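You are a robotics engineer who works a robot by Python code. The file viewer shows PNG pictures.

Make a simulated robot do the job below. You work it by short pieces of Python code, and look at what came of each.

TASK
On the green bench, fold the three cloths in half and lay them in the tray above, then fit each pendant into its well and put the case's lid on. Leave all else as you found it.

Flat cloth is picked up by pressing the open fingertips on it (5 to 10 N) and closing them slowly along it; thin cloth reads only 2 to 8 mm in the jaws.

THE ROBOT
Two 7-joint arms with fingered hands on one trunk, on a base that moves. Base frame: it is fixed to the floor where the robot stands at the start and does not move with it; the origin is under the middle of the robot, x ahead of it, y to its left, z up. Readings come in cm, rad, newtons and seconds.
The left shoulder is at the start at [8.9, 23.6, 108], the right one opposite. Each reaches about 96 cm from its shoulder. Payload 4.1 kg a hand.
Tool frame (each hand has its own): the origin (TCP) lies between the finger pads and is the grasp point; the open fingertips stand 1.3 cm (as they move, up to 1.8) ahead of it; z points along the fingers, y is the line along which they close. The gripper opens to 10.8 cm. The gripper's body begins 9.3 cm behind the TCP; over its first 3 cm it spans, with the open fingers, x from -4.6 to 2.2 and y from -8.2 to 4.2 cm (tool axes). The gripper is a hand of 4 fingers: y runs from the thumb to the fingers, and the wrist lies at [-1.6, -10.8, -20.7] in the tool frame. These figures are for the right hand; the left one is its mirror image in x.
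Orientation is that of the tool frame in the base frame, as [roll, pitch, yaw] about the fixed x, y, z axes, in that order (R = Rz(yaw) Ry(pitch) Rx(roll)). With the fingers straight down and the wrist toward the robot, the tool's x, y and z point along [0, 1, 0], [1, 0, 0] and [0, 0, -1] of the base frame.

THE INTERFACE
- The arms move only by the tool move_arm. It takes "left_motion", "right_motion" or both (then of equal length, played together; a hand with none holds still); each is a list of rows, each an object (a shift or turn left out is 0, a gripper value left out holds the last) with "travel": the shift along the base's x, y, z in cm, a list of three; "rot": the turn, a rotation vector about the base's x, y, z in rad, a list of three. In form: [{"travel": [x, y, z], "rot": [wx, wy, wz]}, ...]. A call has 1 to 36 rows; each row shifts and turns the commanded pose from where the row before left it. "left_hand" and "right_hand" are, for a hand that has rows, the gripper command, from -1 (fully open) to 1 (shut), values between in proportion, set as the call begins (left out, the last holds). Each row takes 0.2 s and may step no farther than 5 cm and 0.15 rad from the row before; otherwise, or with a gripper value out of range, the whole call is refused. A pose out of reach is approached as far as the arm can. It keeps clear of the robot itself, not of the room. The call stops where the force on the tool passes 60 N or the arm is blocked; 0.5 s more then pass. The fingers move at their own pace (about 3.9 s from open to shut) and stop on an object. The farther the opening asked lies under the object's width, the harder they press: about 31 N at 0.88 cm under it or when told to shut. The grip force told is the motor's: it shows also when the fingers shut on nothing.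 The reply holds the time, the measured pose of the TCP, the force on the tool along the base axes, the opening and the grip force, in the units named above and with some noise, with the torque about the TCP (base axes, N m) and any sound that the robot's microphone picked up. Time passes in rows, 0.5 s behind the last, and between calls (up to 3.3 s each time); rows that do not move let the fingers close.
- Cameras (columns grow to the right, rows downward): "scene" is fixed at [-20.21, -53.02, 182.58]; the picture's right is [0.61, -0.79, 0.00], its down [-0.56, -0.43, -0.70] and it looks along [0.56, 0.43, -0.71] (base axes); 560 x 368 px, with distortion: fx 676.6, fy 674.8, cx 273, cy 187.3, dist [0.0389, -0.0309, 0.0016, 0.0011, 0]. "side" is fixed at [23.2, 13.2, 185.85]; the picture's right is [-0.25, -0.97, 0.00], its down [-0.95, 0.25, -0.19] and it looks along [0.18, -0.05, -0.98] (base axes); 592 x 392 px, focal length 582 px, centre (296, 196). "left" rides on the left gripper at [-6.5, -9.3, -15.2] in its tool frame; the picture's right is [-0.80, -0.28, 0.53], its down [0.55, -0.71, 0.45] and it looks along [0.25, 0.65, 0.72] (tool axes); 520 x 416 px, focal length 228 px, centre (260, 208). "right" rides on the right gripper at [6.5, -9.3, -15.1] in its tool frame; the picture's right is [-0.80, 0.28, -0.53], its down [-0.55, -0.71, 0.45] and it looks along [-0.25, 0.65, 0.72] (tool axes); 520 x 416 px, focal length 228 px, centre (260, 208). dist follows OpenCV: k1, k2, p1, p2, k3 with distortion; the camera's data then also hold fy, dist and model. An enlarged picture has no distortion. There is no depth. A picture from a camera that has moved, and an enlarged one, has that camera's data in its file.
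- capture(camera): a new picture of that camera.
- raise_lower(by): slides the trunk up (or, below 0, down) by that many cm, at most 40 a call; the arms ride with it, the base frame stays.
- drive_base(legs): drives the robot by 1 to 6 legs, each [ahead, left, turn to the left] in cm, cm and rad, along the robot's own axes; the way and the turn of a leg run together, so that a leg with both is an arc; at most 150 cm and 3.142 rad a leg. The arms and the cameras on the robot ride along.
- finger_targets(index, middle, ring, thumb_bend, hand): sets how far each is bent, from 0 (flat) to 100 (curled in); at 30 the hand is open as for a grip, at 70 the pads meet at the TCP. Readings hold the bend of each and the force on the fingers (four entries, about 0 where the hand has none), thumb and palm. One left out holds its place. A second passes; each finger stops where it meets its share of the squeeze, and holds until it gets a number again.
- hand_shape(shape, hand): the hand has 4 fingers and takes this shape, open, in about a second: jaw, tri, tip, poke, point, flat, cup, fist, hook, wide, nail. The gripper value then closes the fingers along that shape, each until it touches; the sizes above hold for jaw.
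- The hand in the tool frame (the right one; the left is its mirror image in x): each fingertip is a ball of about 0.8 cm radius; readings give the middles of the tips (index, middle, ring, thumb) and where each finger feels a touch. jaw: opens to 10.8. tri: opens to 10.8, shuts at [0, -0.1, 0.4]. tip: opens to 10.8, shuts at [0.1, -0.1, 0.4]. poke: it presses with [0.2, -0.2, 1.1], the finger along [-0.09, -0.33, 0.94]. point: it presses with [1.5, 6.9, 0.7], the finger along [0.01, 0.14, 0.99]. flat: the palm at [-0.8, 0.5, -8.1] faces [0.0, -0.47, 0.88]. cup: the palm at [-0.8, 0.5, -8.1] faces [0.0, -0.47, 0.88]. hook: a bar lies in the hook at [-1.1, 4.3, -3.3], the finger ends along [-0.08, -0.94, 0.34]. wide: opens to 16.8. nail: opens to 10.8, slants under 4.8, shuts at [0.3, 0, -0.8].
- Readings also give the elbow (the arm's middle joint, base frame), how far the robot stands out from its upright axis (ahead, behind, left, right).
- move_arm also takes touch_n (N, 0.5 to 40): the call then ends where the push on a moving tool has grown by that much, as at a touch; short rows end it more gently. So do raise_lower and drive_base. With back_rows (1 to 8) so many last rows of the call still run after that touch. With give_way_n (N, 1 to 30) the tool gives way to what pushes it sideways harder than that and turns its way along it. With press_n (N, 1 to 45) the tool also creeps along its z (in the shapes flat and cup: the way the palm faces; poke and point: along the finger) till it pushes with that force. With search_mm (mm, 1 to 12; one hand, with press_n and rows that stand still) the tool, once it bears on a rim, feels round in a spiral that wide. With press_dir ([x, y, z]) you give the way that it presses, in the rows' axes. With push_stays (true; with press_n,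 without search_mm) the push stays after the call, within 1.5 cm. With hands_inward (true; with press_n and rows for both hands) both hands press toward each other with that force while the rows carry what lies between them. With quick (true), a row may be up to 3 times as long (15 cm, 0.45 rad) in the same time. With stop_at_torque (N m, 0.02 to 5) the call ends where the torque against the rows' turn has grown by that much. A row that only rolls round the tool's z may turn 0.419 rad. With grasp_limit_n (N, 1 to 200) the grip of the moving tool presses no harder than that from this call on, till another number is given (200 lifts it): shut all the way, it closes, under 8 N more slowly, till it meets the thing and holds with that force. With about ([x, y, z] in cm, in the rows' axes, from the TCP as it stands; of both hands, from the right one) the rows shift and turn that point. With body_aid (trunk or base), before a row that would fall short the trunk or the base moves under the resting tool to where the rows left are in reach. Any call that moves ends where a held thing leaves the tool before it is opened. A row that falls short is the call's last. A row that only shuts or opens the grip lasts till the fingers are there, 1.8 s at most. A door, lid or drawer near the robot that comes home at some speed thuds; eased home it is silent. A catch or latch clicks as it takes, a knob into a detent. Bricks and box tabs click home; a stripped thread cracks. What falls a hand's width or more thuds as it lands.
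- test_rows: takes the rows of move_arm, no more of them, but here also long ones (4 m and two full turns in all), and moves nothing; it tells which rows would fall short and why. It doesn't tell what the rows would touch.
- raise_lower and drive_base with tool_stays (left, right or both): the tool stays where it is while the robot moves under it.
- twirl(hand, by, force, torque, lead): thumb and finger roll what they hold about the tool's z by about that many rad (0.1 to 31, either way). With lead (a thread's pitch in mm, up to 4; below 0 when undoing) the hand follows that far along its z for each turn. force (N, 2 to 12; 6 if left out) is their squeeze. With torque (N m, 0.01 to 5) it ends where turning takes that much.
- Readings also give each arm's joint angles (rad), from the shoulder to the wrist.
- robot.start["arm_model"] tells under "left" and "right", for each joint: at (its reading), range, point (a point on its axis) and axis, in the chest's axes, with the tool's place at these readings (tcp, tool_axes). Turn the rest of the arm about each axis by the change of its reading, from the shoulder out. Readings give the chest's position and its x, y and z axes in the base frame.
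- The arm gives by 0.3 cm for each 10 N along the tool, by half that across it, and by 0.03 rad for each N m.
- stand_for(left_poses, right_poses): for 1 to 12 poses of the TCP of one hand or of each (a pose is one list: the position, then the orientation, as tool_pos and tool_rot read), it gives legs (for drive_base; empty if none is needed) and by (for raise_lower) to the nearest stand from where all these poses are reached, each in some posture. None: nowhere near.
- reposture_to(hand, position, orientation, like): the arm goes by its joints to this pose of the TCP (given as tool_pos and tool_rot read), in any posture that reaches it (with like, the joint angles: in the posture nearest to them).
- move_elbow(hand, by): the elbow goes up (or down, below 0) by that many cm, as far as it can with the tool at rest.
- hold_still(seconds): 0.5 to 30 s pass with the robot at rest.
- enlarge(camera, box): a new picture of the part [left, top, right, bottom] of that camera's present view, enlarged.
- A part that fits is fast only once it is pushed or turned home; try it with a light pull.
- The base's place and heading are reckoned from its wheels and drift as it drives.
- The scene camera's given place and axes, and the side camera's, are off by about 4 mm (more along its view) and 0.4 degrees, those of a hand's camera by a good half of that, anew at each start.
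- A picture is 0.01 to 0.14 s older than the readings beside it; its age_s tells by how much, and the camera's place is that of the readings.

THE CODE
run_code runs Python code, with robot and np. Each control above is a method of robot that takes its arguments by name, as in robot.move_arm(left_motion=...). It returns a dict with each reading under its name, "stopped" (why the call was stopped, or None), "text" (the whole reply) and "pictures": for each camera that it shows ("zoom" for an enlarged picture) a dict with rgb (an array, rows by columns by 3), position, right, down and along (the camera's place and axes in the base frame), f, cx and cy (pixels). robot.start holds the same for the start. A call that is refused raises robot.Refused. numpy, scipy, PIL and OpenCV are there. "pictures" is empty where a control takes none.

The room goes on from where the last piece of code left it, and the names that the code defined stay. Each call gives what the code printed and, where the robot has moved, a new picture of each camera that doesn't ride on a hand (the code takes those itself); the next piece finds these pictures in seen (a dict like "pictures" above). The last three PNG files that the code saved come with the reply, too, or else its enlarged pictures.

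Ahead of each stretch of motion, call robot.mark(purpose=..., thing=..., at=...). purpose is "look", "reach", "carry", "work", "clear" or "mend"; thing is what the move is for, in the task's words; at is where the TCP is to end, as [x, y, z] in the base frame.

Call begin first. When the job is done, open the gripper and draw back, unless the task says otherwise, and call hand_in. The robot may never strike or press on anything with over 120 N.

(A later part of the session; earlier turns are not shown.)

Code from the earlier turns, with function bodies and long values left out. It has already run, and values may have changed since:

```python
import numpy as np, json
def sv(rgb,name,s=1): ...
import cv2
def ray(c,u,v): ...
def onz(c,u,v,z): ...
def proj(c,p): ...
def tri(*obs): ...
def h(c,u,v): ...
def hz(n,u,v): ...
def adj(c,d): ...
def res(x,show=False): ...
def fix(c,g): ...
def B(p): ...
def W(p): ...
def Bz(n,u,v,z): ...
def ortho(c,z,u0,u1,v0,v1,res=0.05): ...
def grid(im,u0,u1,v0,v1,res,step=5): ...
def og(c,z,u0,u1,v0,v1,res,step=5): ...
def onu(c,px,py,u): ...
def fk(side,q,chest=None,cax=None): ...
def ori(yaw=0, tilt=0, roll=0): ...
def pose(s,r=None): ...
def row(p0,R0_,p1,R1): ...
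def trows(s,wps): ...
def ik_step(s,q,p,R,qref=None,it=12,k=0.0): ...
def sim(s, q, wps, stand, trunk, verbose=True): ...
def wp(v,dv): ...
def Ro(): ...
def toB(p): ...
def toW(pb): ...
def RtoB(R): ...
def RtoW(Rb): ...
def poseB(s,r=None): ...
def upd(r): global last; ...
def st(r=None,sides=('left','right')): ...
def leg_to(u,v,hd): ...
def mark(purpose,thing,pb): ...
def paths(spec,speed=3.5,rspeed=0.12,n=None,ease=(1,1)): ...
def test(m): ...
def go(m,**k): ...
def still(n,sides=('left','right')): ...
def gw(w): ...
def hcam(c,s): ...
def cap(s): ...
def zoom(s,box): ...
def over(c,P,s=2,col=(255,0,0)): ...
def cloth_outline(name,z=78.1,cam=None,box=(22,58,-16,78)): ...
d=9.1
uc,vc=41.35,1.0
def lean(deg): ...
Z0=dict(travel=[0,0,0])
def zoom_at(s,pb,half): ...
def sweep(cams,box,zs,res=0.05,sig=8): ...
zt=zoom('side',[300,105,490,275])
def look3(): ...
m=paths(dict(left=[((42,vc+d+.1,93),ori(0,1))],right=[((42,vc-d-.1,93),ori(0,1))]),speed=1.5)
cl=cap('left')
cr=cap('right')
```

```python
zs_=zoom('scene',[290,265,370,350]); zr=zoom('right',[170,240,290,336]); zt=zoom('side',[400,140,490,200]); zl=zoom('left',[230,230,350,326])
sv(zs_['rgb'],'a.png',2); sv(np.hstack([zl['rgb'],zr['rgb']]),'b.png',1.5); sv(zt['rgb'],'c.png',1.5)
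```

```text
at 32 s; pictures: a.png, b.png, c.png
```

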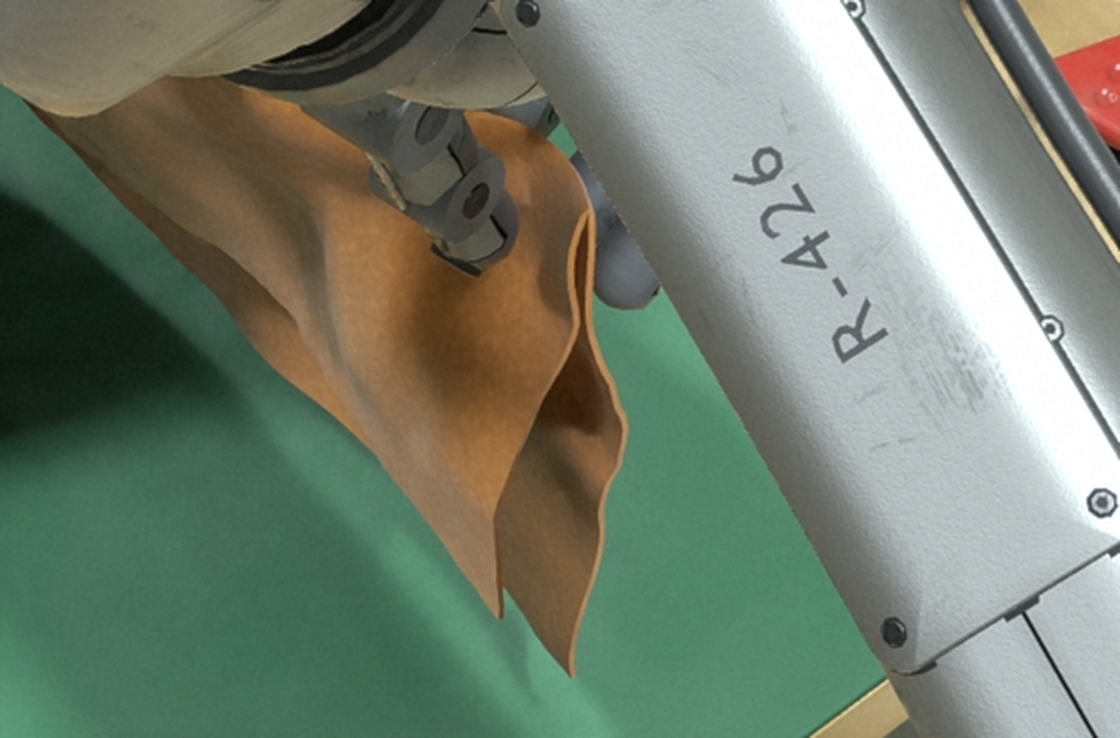

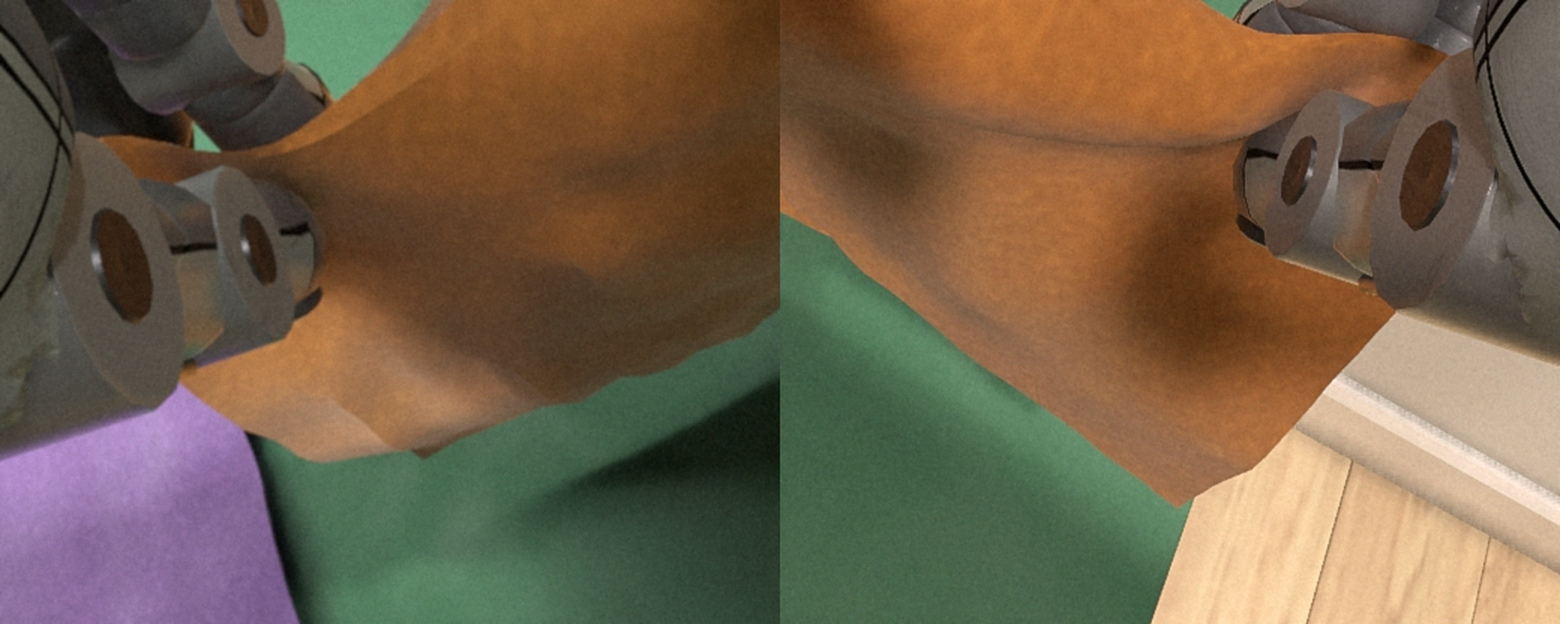

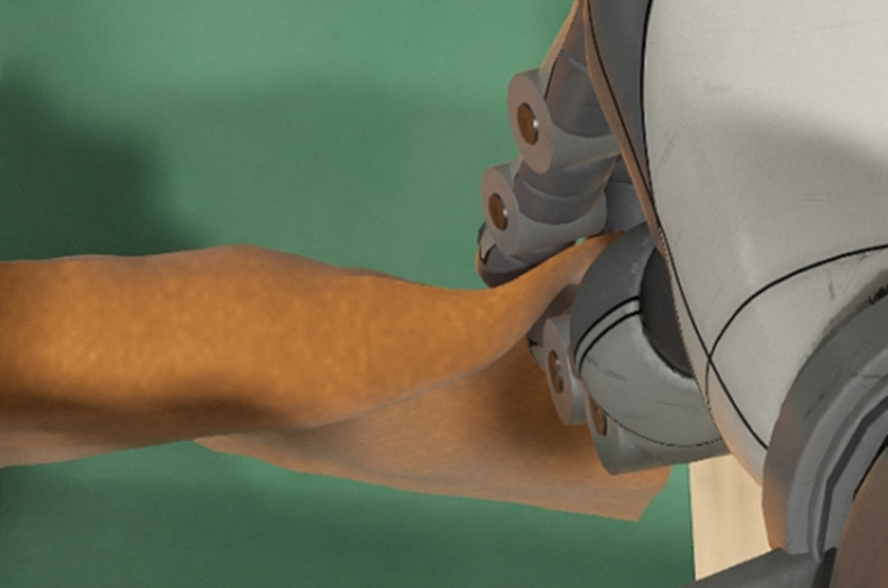

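```python
p,e=tri((zs_,502/2,618/2),(zr,(1178-780)/1.5,506/1.5),(zt,638/1.5,521/1.5)); print('near right corner',B(p),e)
def onv(c,px,py,v):
    o,d_=ray(c,px,py);o=B(o);d_=B(d_); return o+d_*(v-o[1])/d_[1]
for v in(-10.6,-11,-11.4,-11.8): print(v,'far corner',onv(zs_,572/2,677/2,v),'crest',onv(zs_,590/2,205/2,v))
def both(ws,vcs,dd): return dict(left=[((u,v+dd,z),ori(0,t)) for (u,z,t),v in zip(ws,vcs)],right=[((u,v-dd,z),ori(0,t)) for (u,z,t),v in zip(ws,vcs)])
sp=both([(43.5,110,1),(46.5,126,3),(52,134,8),(57.5,133,12),(58,129.5,12)],[2,3.8,5,5.3,5.3],9.2)
m=paths(sp,speed=2.6); test(m)
sp2=both([(43.5,110,1),(46.5,126,3),(52,134,8),(57.5,133,12),(58,129.5,12),(68,120,15),(69,130,15),(50,130,5)],[2,3.8,5,5.3,5.3,5.3,5.3,5.3],9.2)
test({s+'_motion':trows(s,sp2[s]) for s in sp2})
```

```text
near right corner [ 39.4  -11.46  84.05] [0.03 0.12 0.09]
-10.6 far corner [ 42.45 -10.6   77.82] crest [ 41.55 -10.6   94.58]
-11 far corner [ 42.02 -11.    78.74] crest [ 41.13 -11.    95.36]
-11.4 far corner [ 41.59 -11.4   79.67] crest [ 40.71 -11.4   96.13]
-11.8 far corner [ 41.16 -11.8   80.59] crest [ 40.28 -11.8   96.91]
rows 22 every row is in reach
rows 8 every row is in reach
at 32 s; pictures: scene, side
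```

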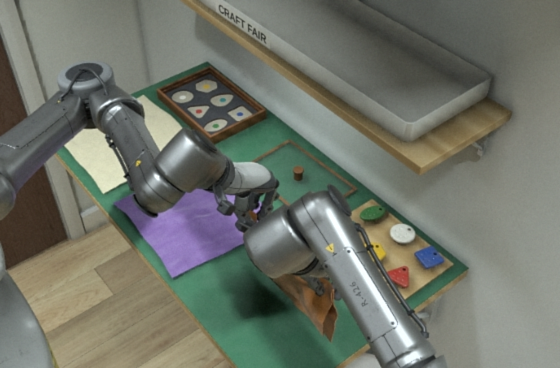

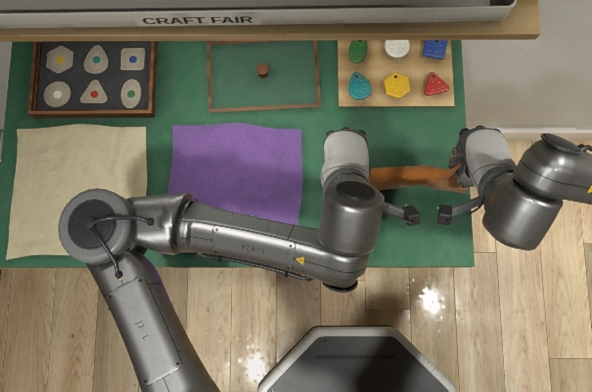

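```python
sp=both([(43.5,110,1),(46.5,126,3),(52,133.7,8),(58,133,12),(58.6,129.3,12)],[2,3.8,5,5.3,5.3],9.2)
mark('carry','orange cloth',(68,-3.9,120))
go(paths(sp,speed=2.6)); st()
cl=cap('left'); cr=cap('right'); sv(np.hstack([cl['rgb'],cr['rgb']]),'b.png',1.5)
sv(zoom('scene',[290,0,520,150])['rgb'],'c.png',2)
```

```text
t 37.4 stopped: None base [-11.7, 5.67, -0.249] chest z 106.9
left [ 58.63  14.52 129.33] rot [ -0.11 -12.01   0.04] F [0.6, -1.7, 2.6] w 0.54 g 6.7 ff [0.1, 0.0, 0.0, 0.0, 0.0, 0.0] 
    q [1.957, 0.881, -1.077, 1.513, 1.281, -1.597, 1.038] elbow [ 27.  40. 129.] tips [[-0.91, 0.13, 0.35], [0.96, 1.1, 0.3], [2.69, 0.04, 0.11], [0.0, -1.31, 0.23]]
right [ 58.6   -3.84 129.3 ] rot [ -0.16 -11.78   0.16] F [1.8, -0.3, 1.3] w 0.09 g 7.0 ff [0.0, 0.0, 0.0, 0.0, 0.1, 0.1] 
    q [2.026, 0.766, -1.025, 1.042, -1.894, 1.573, -2.461] elbow [ 27. -29. 131.] tips [[0.97, 0.06, 0.34], [-0.96, 0.62, 0.33], [-2.71, 0.01, -0.01], [-0.01, -1.28, 0.24]]
at 38 s; pictures: scene, side, b.png, c.png
```

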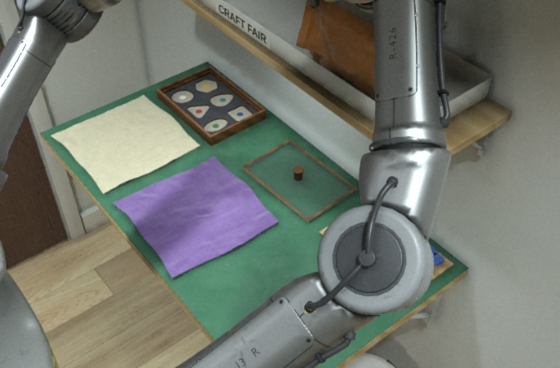

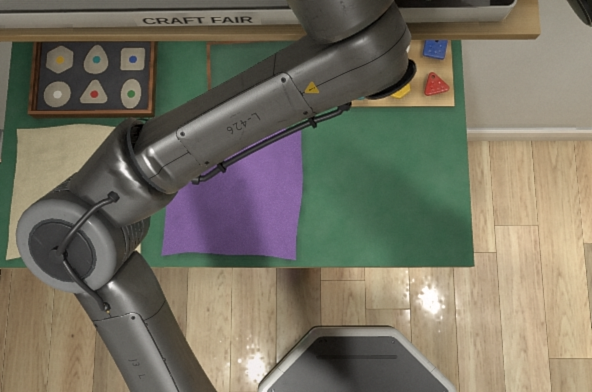

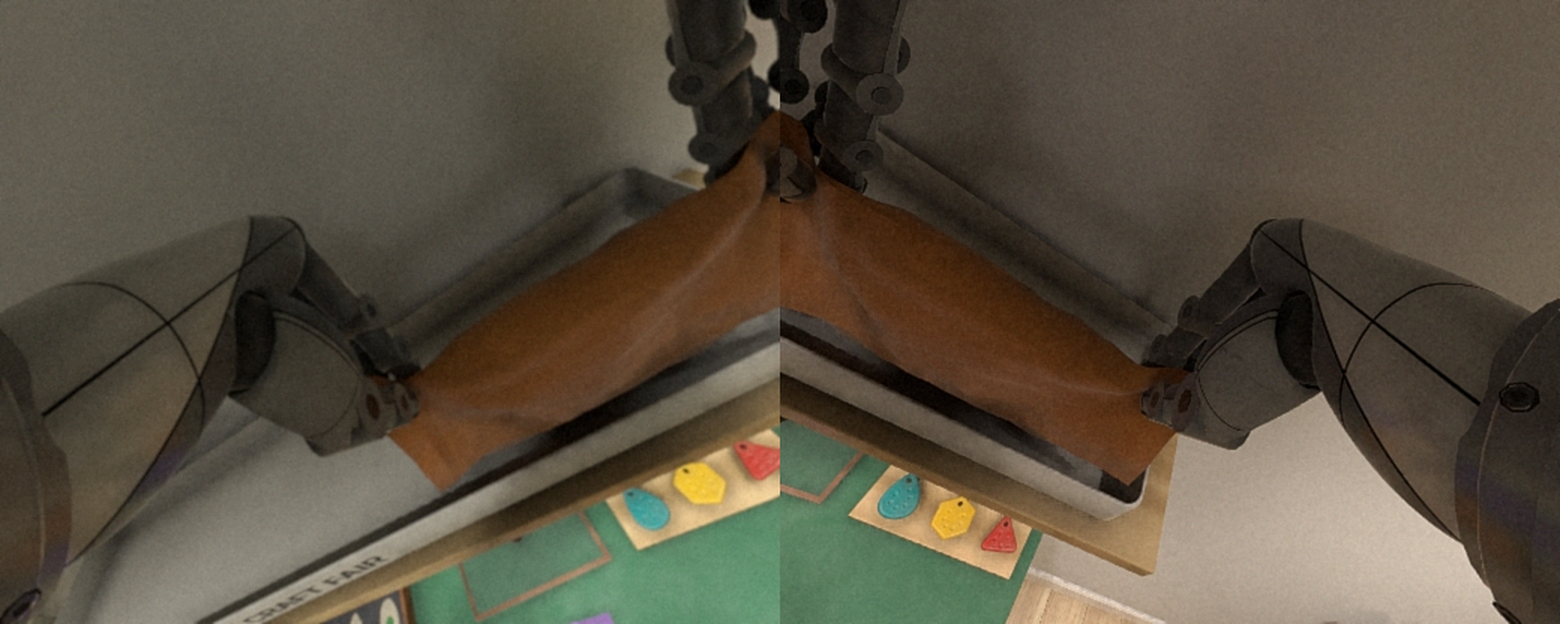

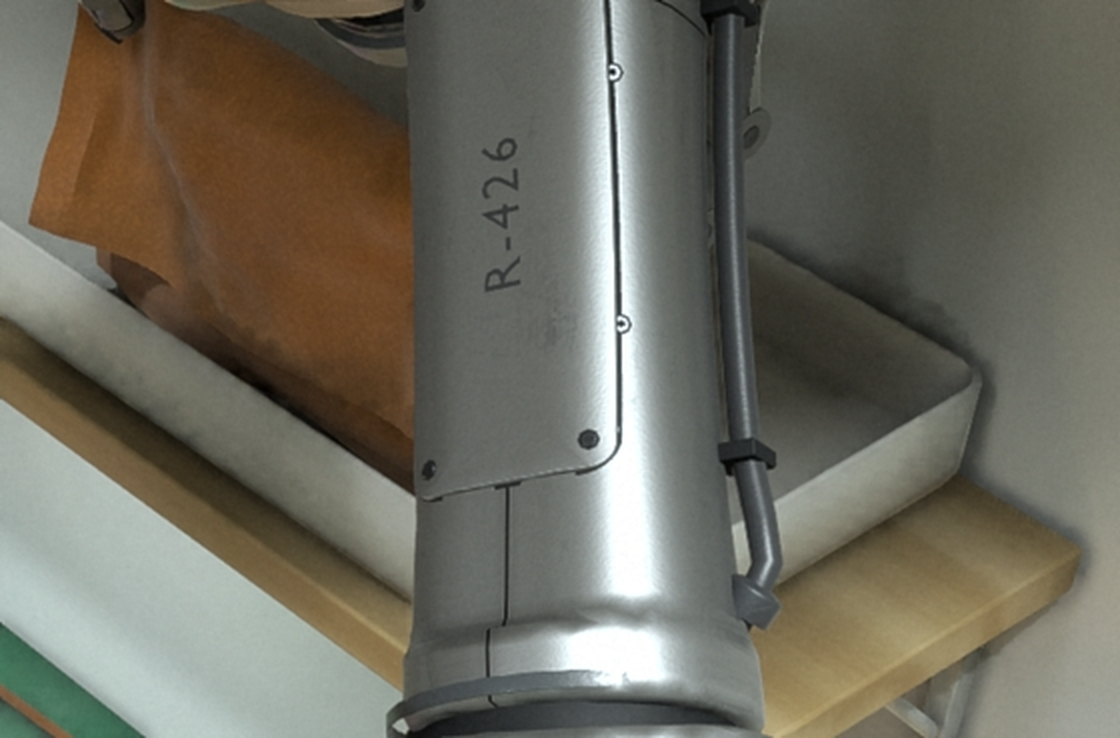

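```python
def gam(a,g=0.55): return np.clip((np.asarray(a)/255.)**g*255,0,255)
zl=zoom('left',[240,190,520,380]); zr=zoom('right',[0,180,290,390]); zs_=zoom('scene',[285,0,400,100])
def ov(c,P,s,g=0.55):
    c=dict(c); c['rgb']=gam(c['rgb'],g); return over(c,W(np.array(P,float)),s,(0,255,255))
TP=[(55.7,v,119.8) for v in range(-8,22,2)]+[(u,v,116.2) for u in(58,60) for v in range(-8,22,2)]+[(54.26,-13.27,115.87)]
sv(ov(zl,TP,2),'a.png'); sv(ov(zr,TP,2),'b.png'); sv(ov(zs_,TP,2),'c.png')
```

```text
at 38 s; pictures: a.png, b.png, c.png
```

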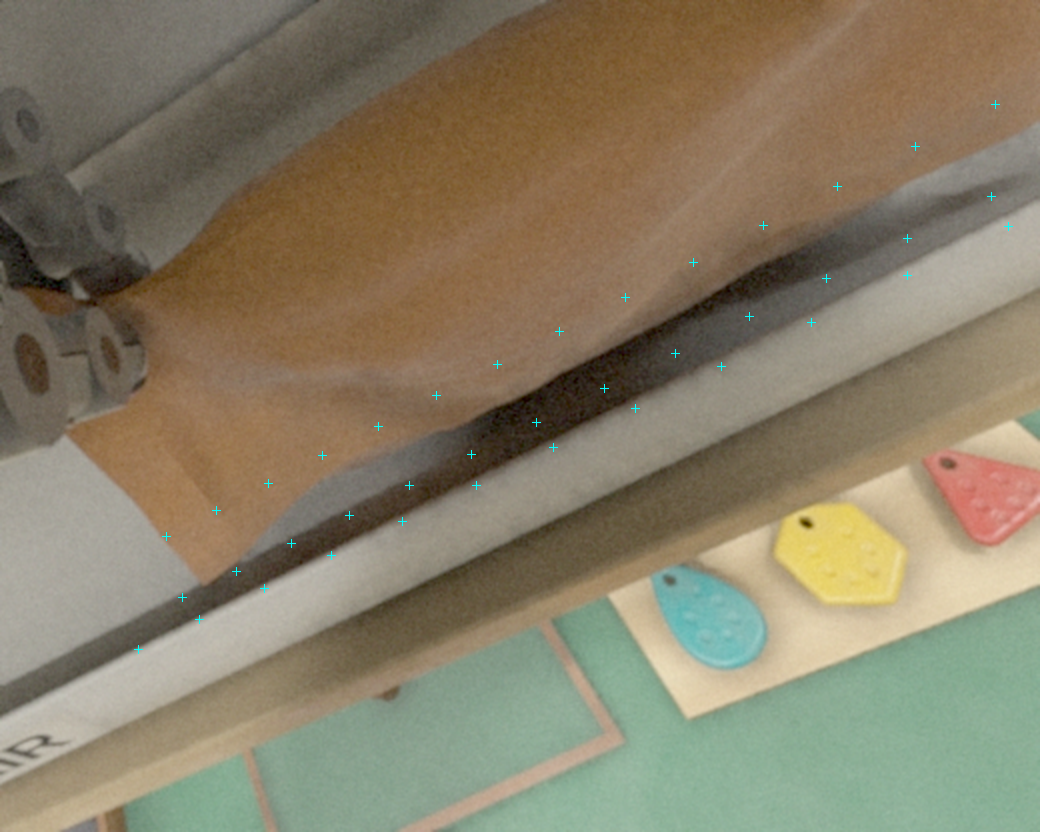

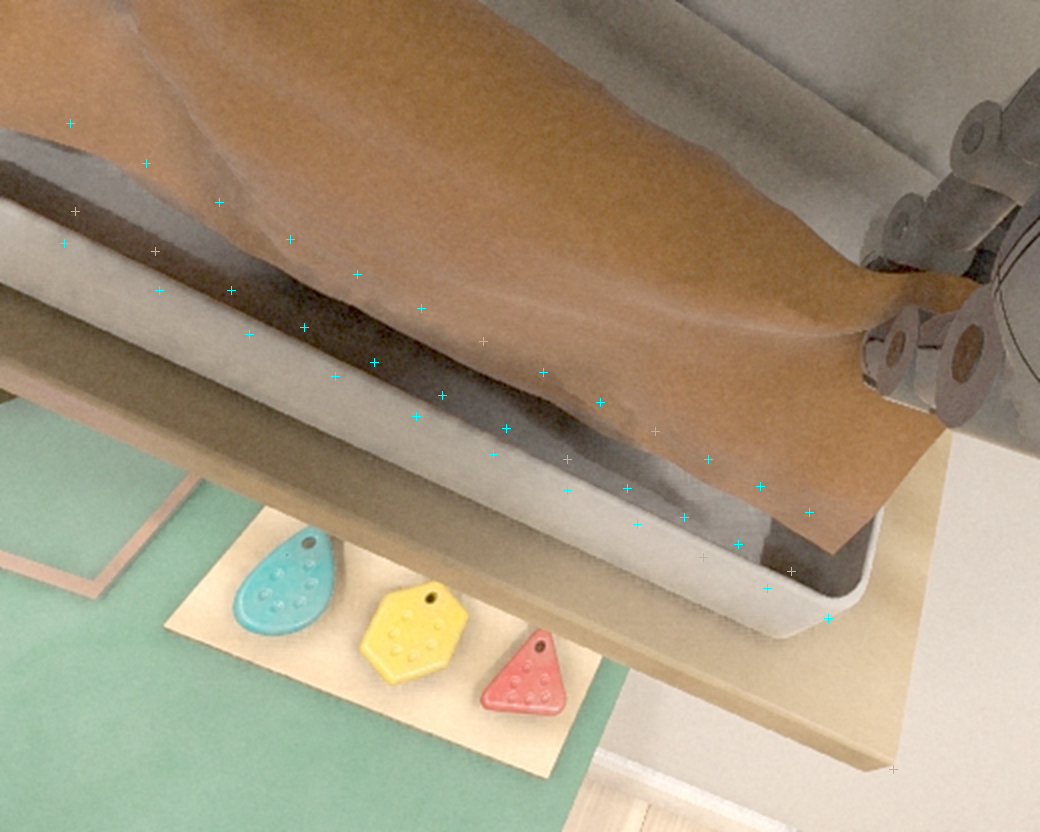

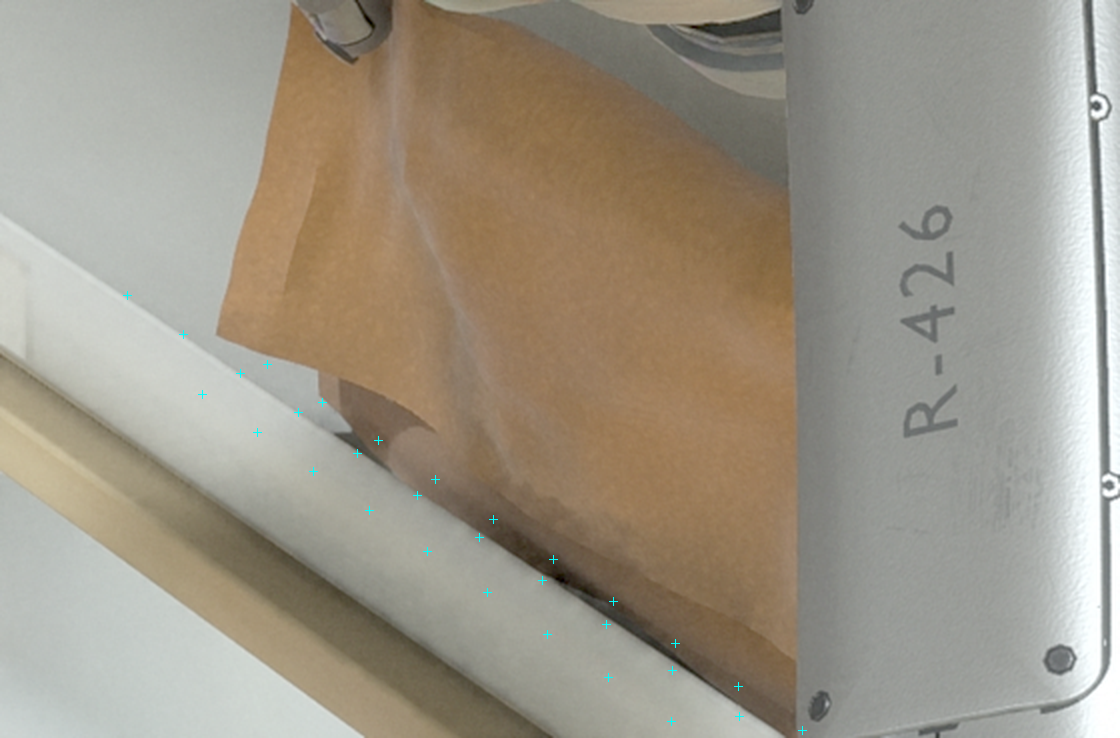

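```python
sp=both([(59.0,128.1,12),(61.0,127.0,12),(61.3,125.2,13),(63.8,123.3,14),(66.8,120.8,15)],[5.3]*5,9.2)
go(paths(sp,speed=1.2)); st()
def traylook(v0,v1):
    global cl,cr
    cl=cap('left'); cr=cap('right'); sv(gam(np.hstack([cl['rgb'],cr['rgb']]),.6),'a.png',1.5)
    a=zoom('left',[170,100,520,416]); b=zoom('right',[0,100,350,416])
    for c in(a,b): c['rgb']=gam(c['rgb'],.6)
    sv(np.hstack([og(a,116.5,52,76,v0,v1,0.045,2),og(b,116.5,52,76,v0,v1,0.045,2)]),'b.png')
traylook(-12,22); sv(gam(zoom('scene',[290,0,520,150])['rgb'],.7),'c.png',2)
```

```text
t 41.2 stopped: None base [-11.7, 5.67, -0.249] chest z 106.83
left [ 66.78  14.5  120.77] rot [  0.4  -14.87  -0.08] F [0.8, -1.8, 1.3] w 0.54 g 7.3 ff [0.0, 0.0, 0.0, 0.0, 0.0, 0.0] 
    q [1.815, 0.82, -1.157, 1.445, 1.112, -1.396, 1.035] elbow [ 30.  39. 124.] tips [[-0.91, 0.13, 0.35], [0.96, 1.1, 0.3], [2.69, 0.04, 0.11], [0.0, -1.31, 0.23]]
right [ 66.85  -3.89 120.84] rot [  0.14 -14.99  -0.28] F [-0.6, 0.5, 2.2] w 0.07 g 7.2 ff [0.0, 0.0, 0.1, 0.0, 0.0, 0.0] 
    q [1.892, 0.714, -1.073, 0.99, -1.986, 1.358, -2.45] elbow [ 30. -29. 126.] tips [[0.97, 0.06, 0.34], [-0.96, 0.62, 0.33], [-2.71, 0.01, -0.01], [-0.01, -1.28, 0.24]]
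at 41 s; pictures: scene, side, a.png, b.png, c.png
```

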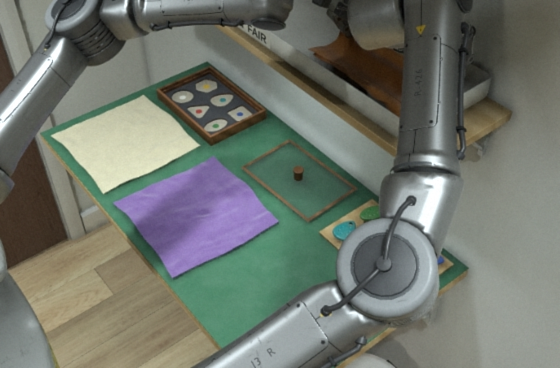

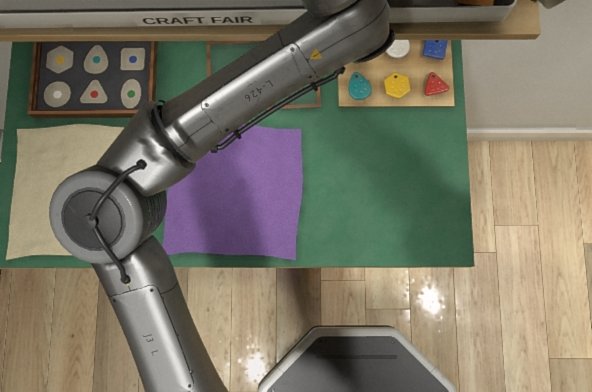

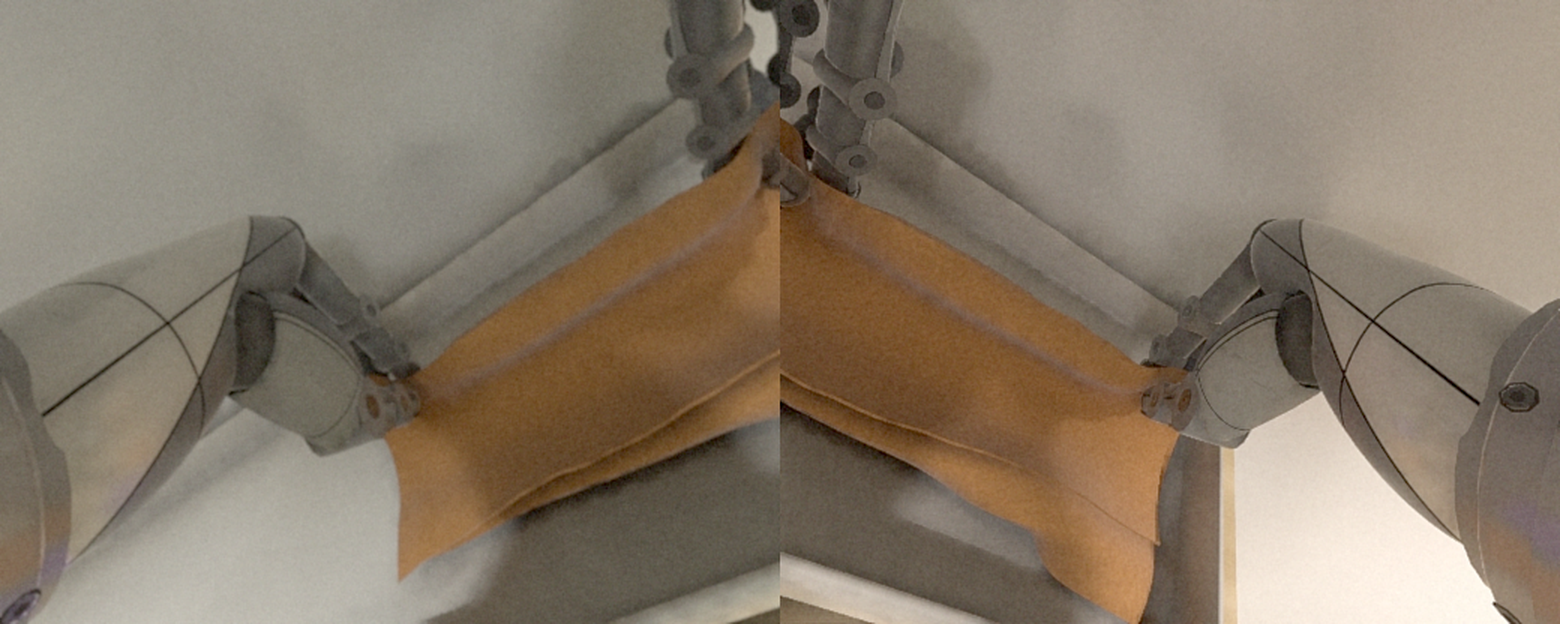

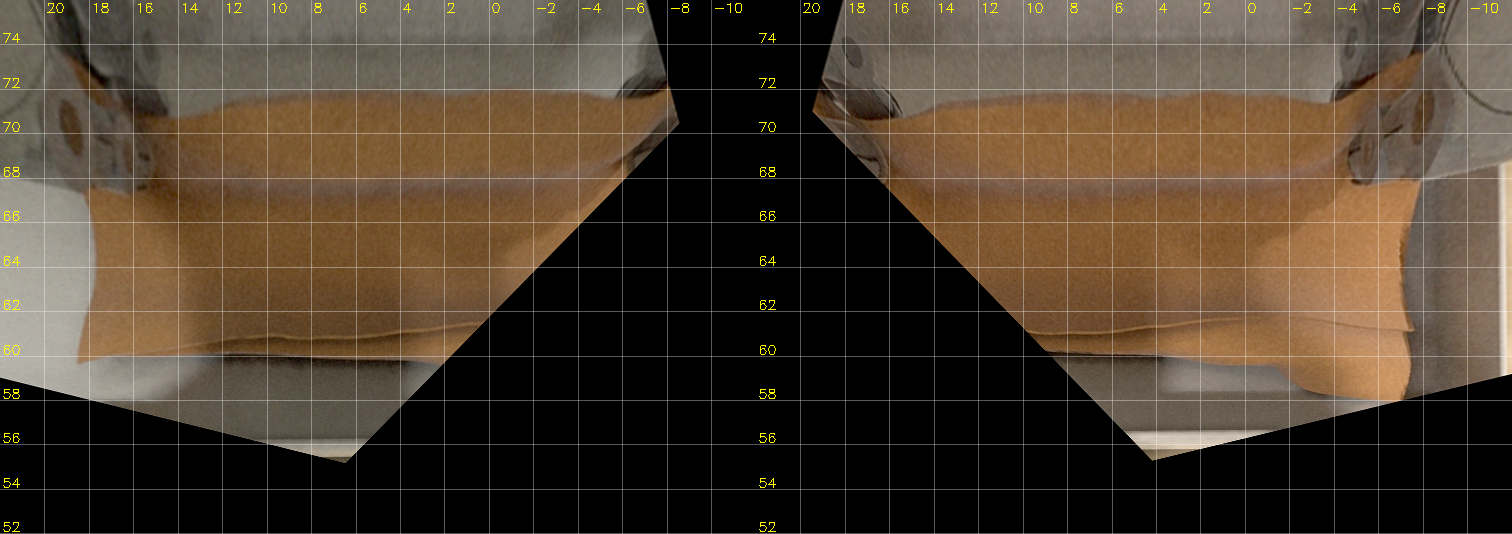

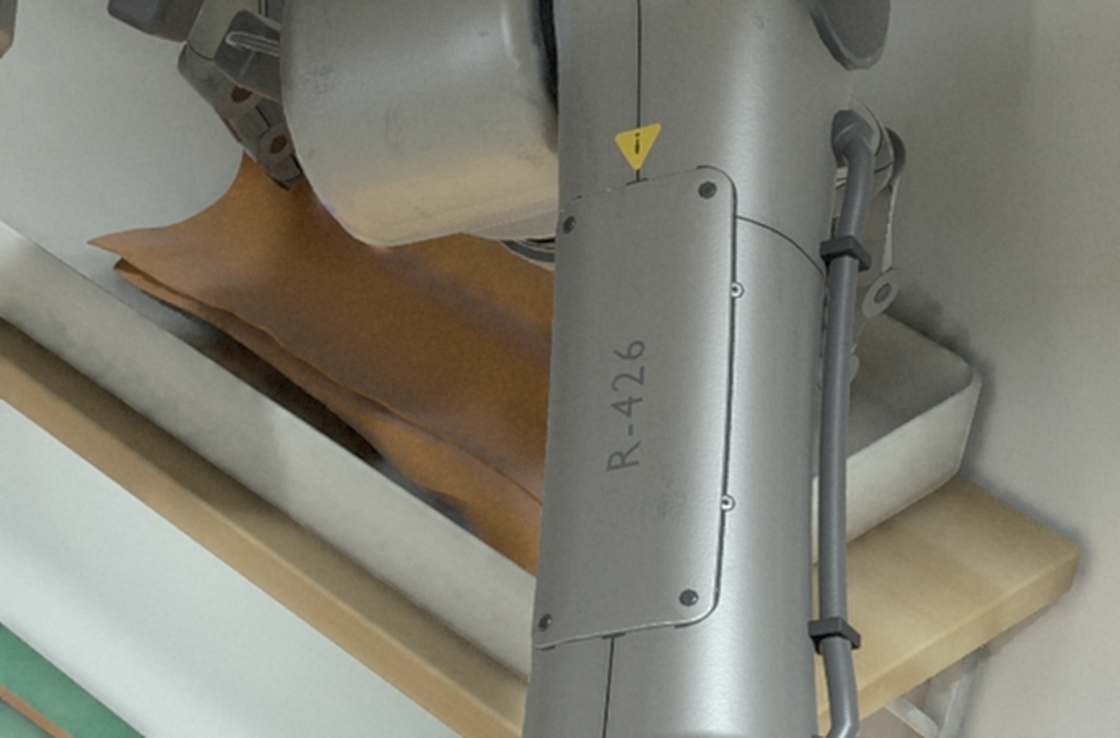

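```python
zs_=zoom('scene',[300,35,400,105]); zl=zoom('left',[250,270,420,406]); zr=zoom('right',[90,280,260,416])
sv(gam(zs_['rgb'],.6),'a.png',2); sv(gam(np.hstack([zl['rgb'],zr['rgb']]),.55),'b.png',1.5)
```

```text
at 41 s; pictures: a.png, b.png
```

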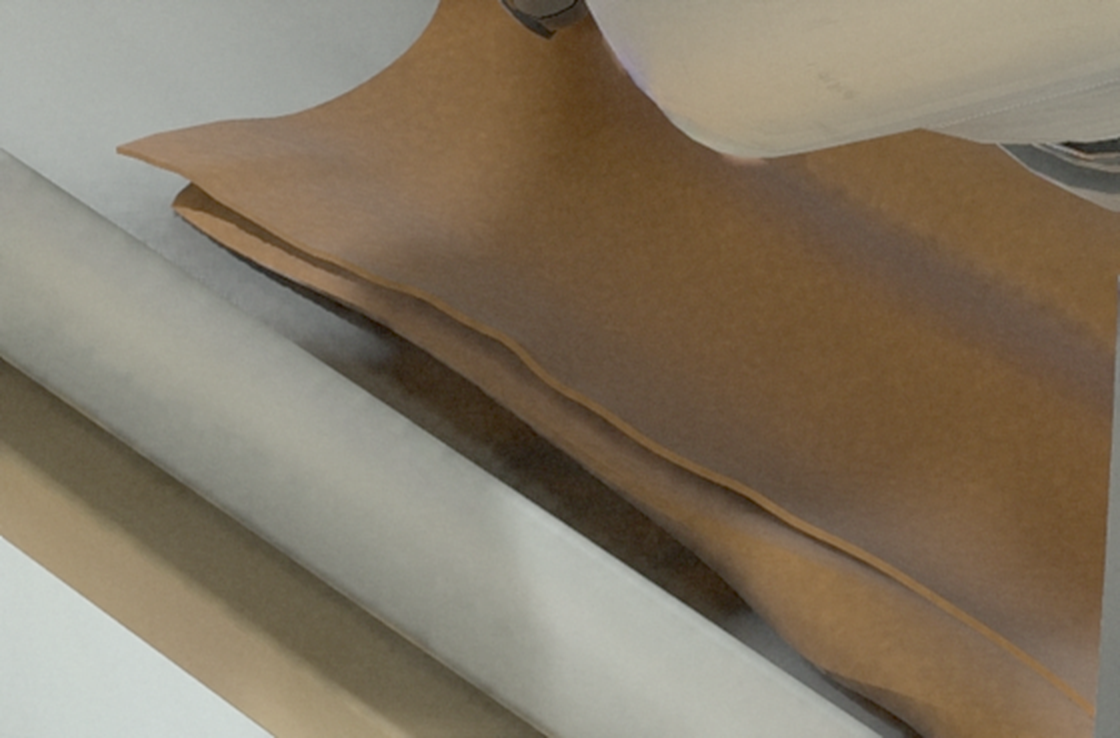

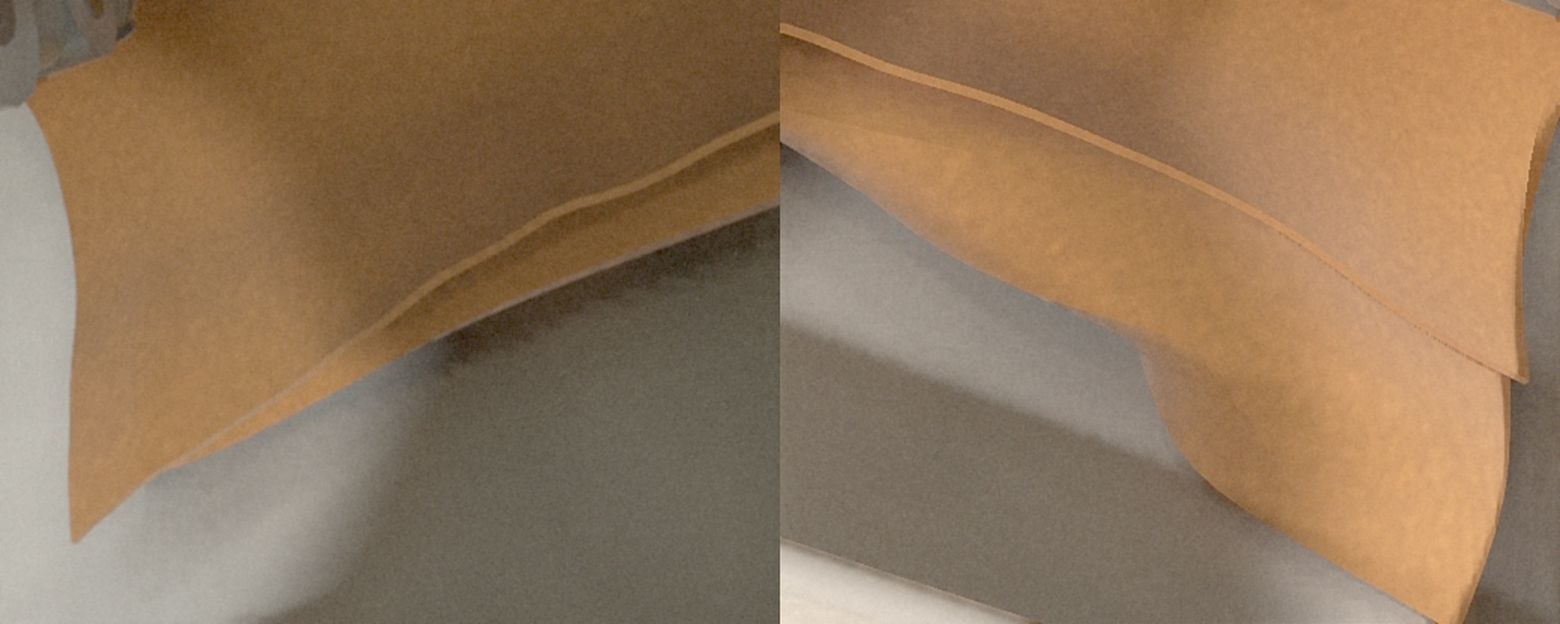

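```python
p,e=tri((zs_,117/2,150/2),(zl,75/1.5,542/1.5)); print('top left corner',B(p),e)
mark('mend','orange cloth',(57.5,-3.9,132))
sp=both([(62,125.5,13),(58.5,130,12),(57.3,132,12)],[5.3]*3,9.3)
go(paths(sp,speed=1.8)); st()
zs_=zoom('scene',[285,0,400,100]); zl=zoom('left',[240,190,520,380]); zr=zoom('right',[0,180,290,390])
TP=[(55.7,v,119.8) for v in range(-8,22,2)]
sv(ov(zl,TP,2),'a.png'); sv(ov(zr,TP,2),'b.png'); sv(ov(zs_,TP,2),'c.png')
```

```text
top left corner [ 59.18  17.7  117.73] [0.02 0.02]
t 44.5 stopped: None base [-11.7, 5.67, -0.249] chest z 106.85
left [ 57.23  14.55 131.99] rot [ -0.16 -11.89   0.16] F [1.9, -2.4, 0.8] w 0.54 g 7.1 ff [0.0, 0.1, 0.0, 0.1, 0.0, 0.0] 
    q [2.004, 0.878, -1.059, 1.482, 1.309, -1.637, 1.019] elbow [ 26.  39. 130.] tips [[-0.91, 0.13, 0.35], [0.96, 1.1, 0.3], [2.69, 0.04, 0.11], [0.0, -1.31, 0.23]]
right [ 57.22  -4.1  131.98] rot [ -0.11 -12.18   0.04] F [1.1, 0.3, -0.3] w 0.12 g 7.1 ff [0.0, 0.0, 0.0, 0.1, 0.0, 0.0] 
    q [2.077, 0.775, -1.033, 1.018, -1.868, 1.597, -2.477] elbow [ 26. -29. 132.] tips [[0.97, 0.06, 0.34], [-0.96, 0.62, 0.33], [-2.71, 0.01, -0.01], [-0.01, -1.28, 0.24]]
at 45 s; pictures: scene, side, a.png, b.png, c.png
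```

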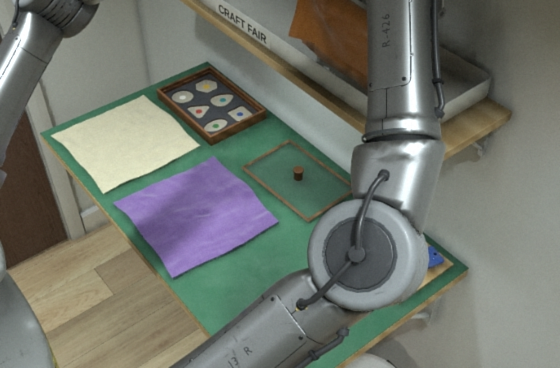

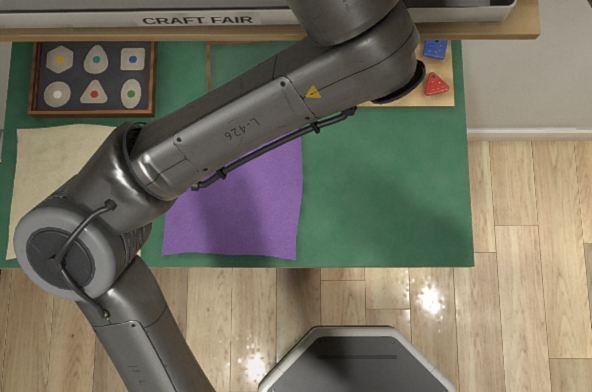

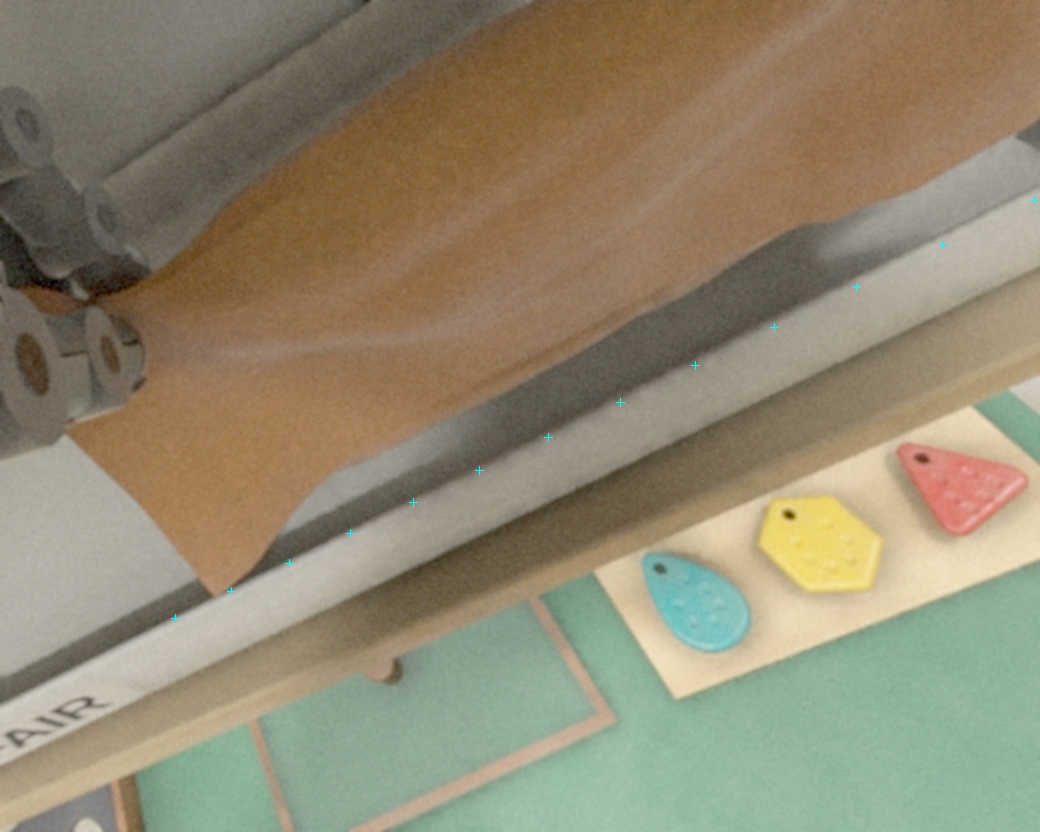

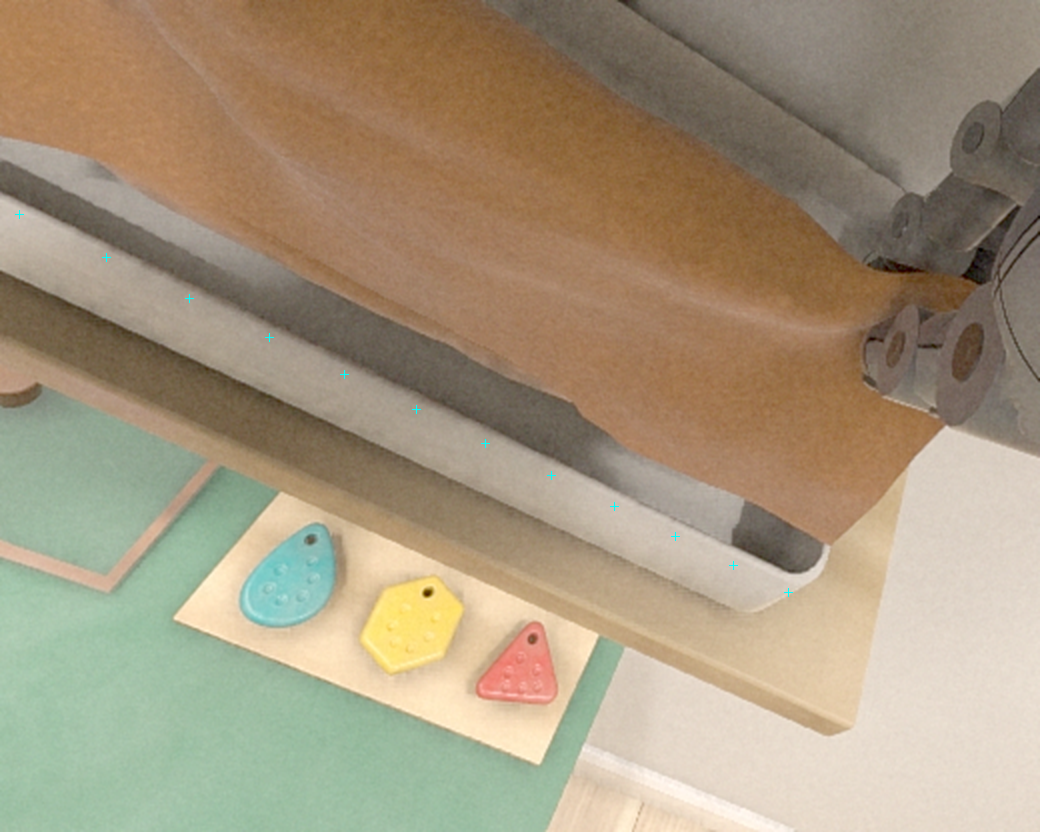

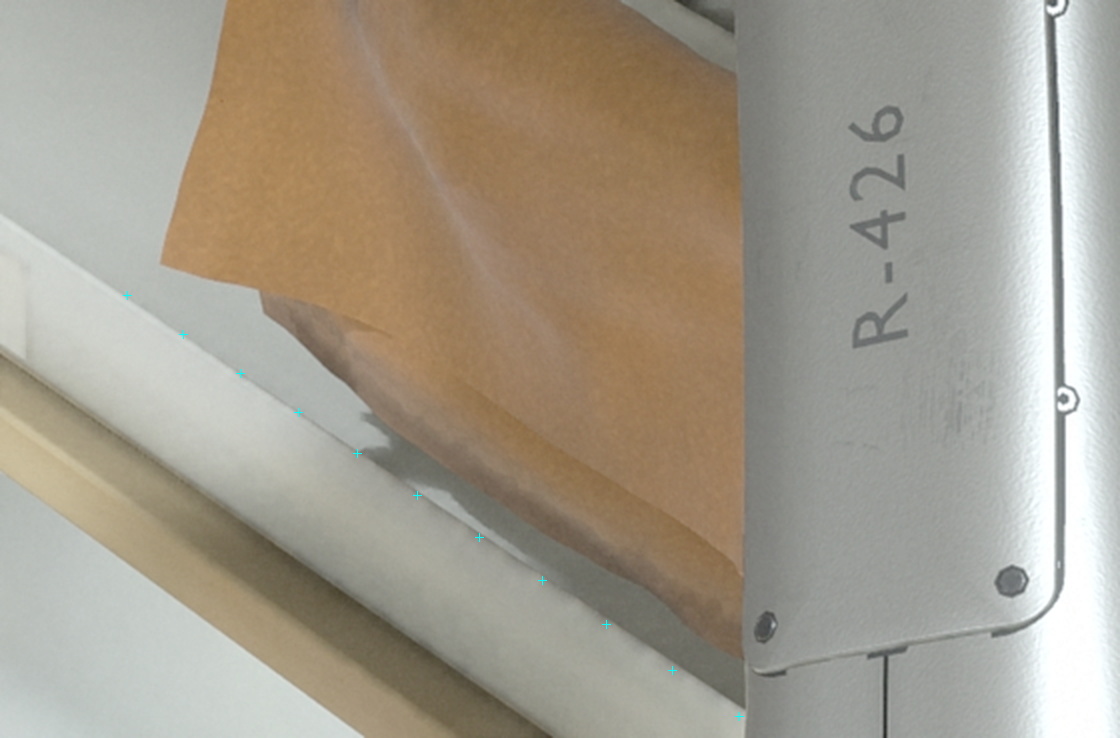

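```python
def silh(c,P):
    hsv=cv2.cvtColor(cv2.GaussianBlur(c['rgb'].astype(np.uint8),(0,0),1),cv2.COLOR_RGB2HSV); q=np.round(proj(c,P)).astype(int)
    ok=(q[:,0]>=0)&(q[:,0]<hsv.shape[1])&(q[:,1]>=0)&(q[:,1]<hsv.shape[0]); s=np.zeros(len(q),bool); s[ok]=hsv[q[ok,1],q[ok,0],1]>110; return s,ok
for px in [(265,312),(330,372),(400,425),(500,497),(620,572),(735,650)]:
    zz=np.arange(124,115,-0.05); P=np.array([onz(zs_,px[0]/2,px[1]/2,z) for z in zz]); o=[]
    for c in(zl,zr):
        s,ok=silh(c,P); i=np.where(s[1:]&~s[:-1]&ok[:-1])[0]
        o.append(B(P[i[-1]]) if len(i) else None)
    print(px,o)
p,e=tri((zs_,162/2,263/2),(zl,219/2,598/2)); print('short left corner',B(p),e)
```

```text
(265, 312) [array([ 55.81,  15.33, 121.65]), None]
(330, 372) [array([ 57.14,  14.57, 119.95]), array([ 57.64,  15.14, 119.45])]
(400, 425) [array([ 57.7 ,  12.8 , 119.25]), array([ 57.96,  13.08, 119.  ])]
(500, 497) [array([ 57.65,   9.42, 119.2 ]), array([ 58.05,   9.83, 118.8 ])]
(620, 572) [array([ 57.55,   5.51, 119.45]), array([ 57.86,   5.8 , 119.15])]
(735, 650) [array([ 57.81,   2.2 , 119.2 ]), array([ 57.86,   2.25, 119.15])]
short left corner [ 54.54  17.35 122.39] [0.01 0.01]
at 45 s; pictures: none, as the robot has not moved
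```

```python
mark('carry','orange cloth',(66,-4,120.6))
sp=both([(56.8,130.4,12),(58.7,129.5,12),(61,128.5,12),(62.2,127.6,13)],[5.3]*4,9.3)
go(paths(sp,speed=0.9)); st()
traylook(-12,22); sv(gam(zoom('scene',[290,10,410,110])['rgb'],.6),'c.png',2)
```

```text
t 48.1 stopped: None base [-11.7, 5.67, -0.249] chest z 106.86
left [ 62.24  14.65 127.62] rot [  0.12 -13.21   0.07] F [2.0, 1.0, 0.9] w 0.54 g 7.0 ff [0.1, 0.2, 0.0, 0.1, 0.0, 0.1] 
    q [1.929, 0.848, -1.112, 1.44, 1.229, -1.52, 1.002] elbow [ 28.  39. 128.] tips [[-0.91, 0.13, 0.35], [0.96, 1.1, 0.3], [2.69, 0.04, 0.11], [0.0, -1.31, 0.23]]
right [ 62.25  -3.9  127.58] rot [  0.17 -12.98   0.01] F [0.0, -0.2, 0.3] w 0.1 g 7.2 ff [0.0, 0.0, 0.1, 0.1, 0.0, 0.0] 
    q [1.991, 0.73, -1.026, 0.967, -1.93, 1.496, -2.498] elbow [ 28. -28. 129.] tips [[0.97, 0.06, 0.34], [-0.96, 0.62, 0.33], [-2.71, 0.01, -0.01], [-0.01, -1.28, 0.24]]
at 48 s; pictures: scene, side, a.png, b.png, c.png
```

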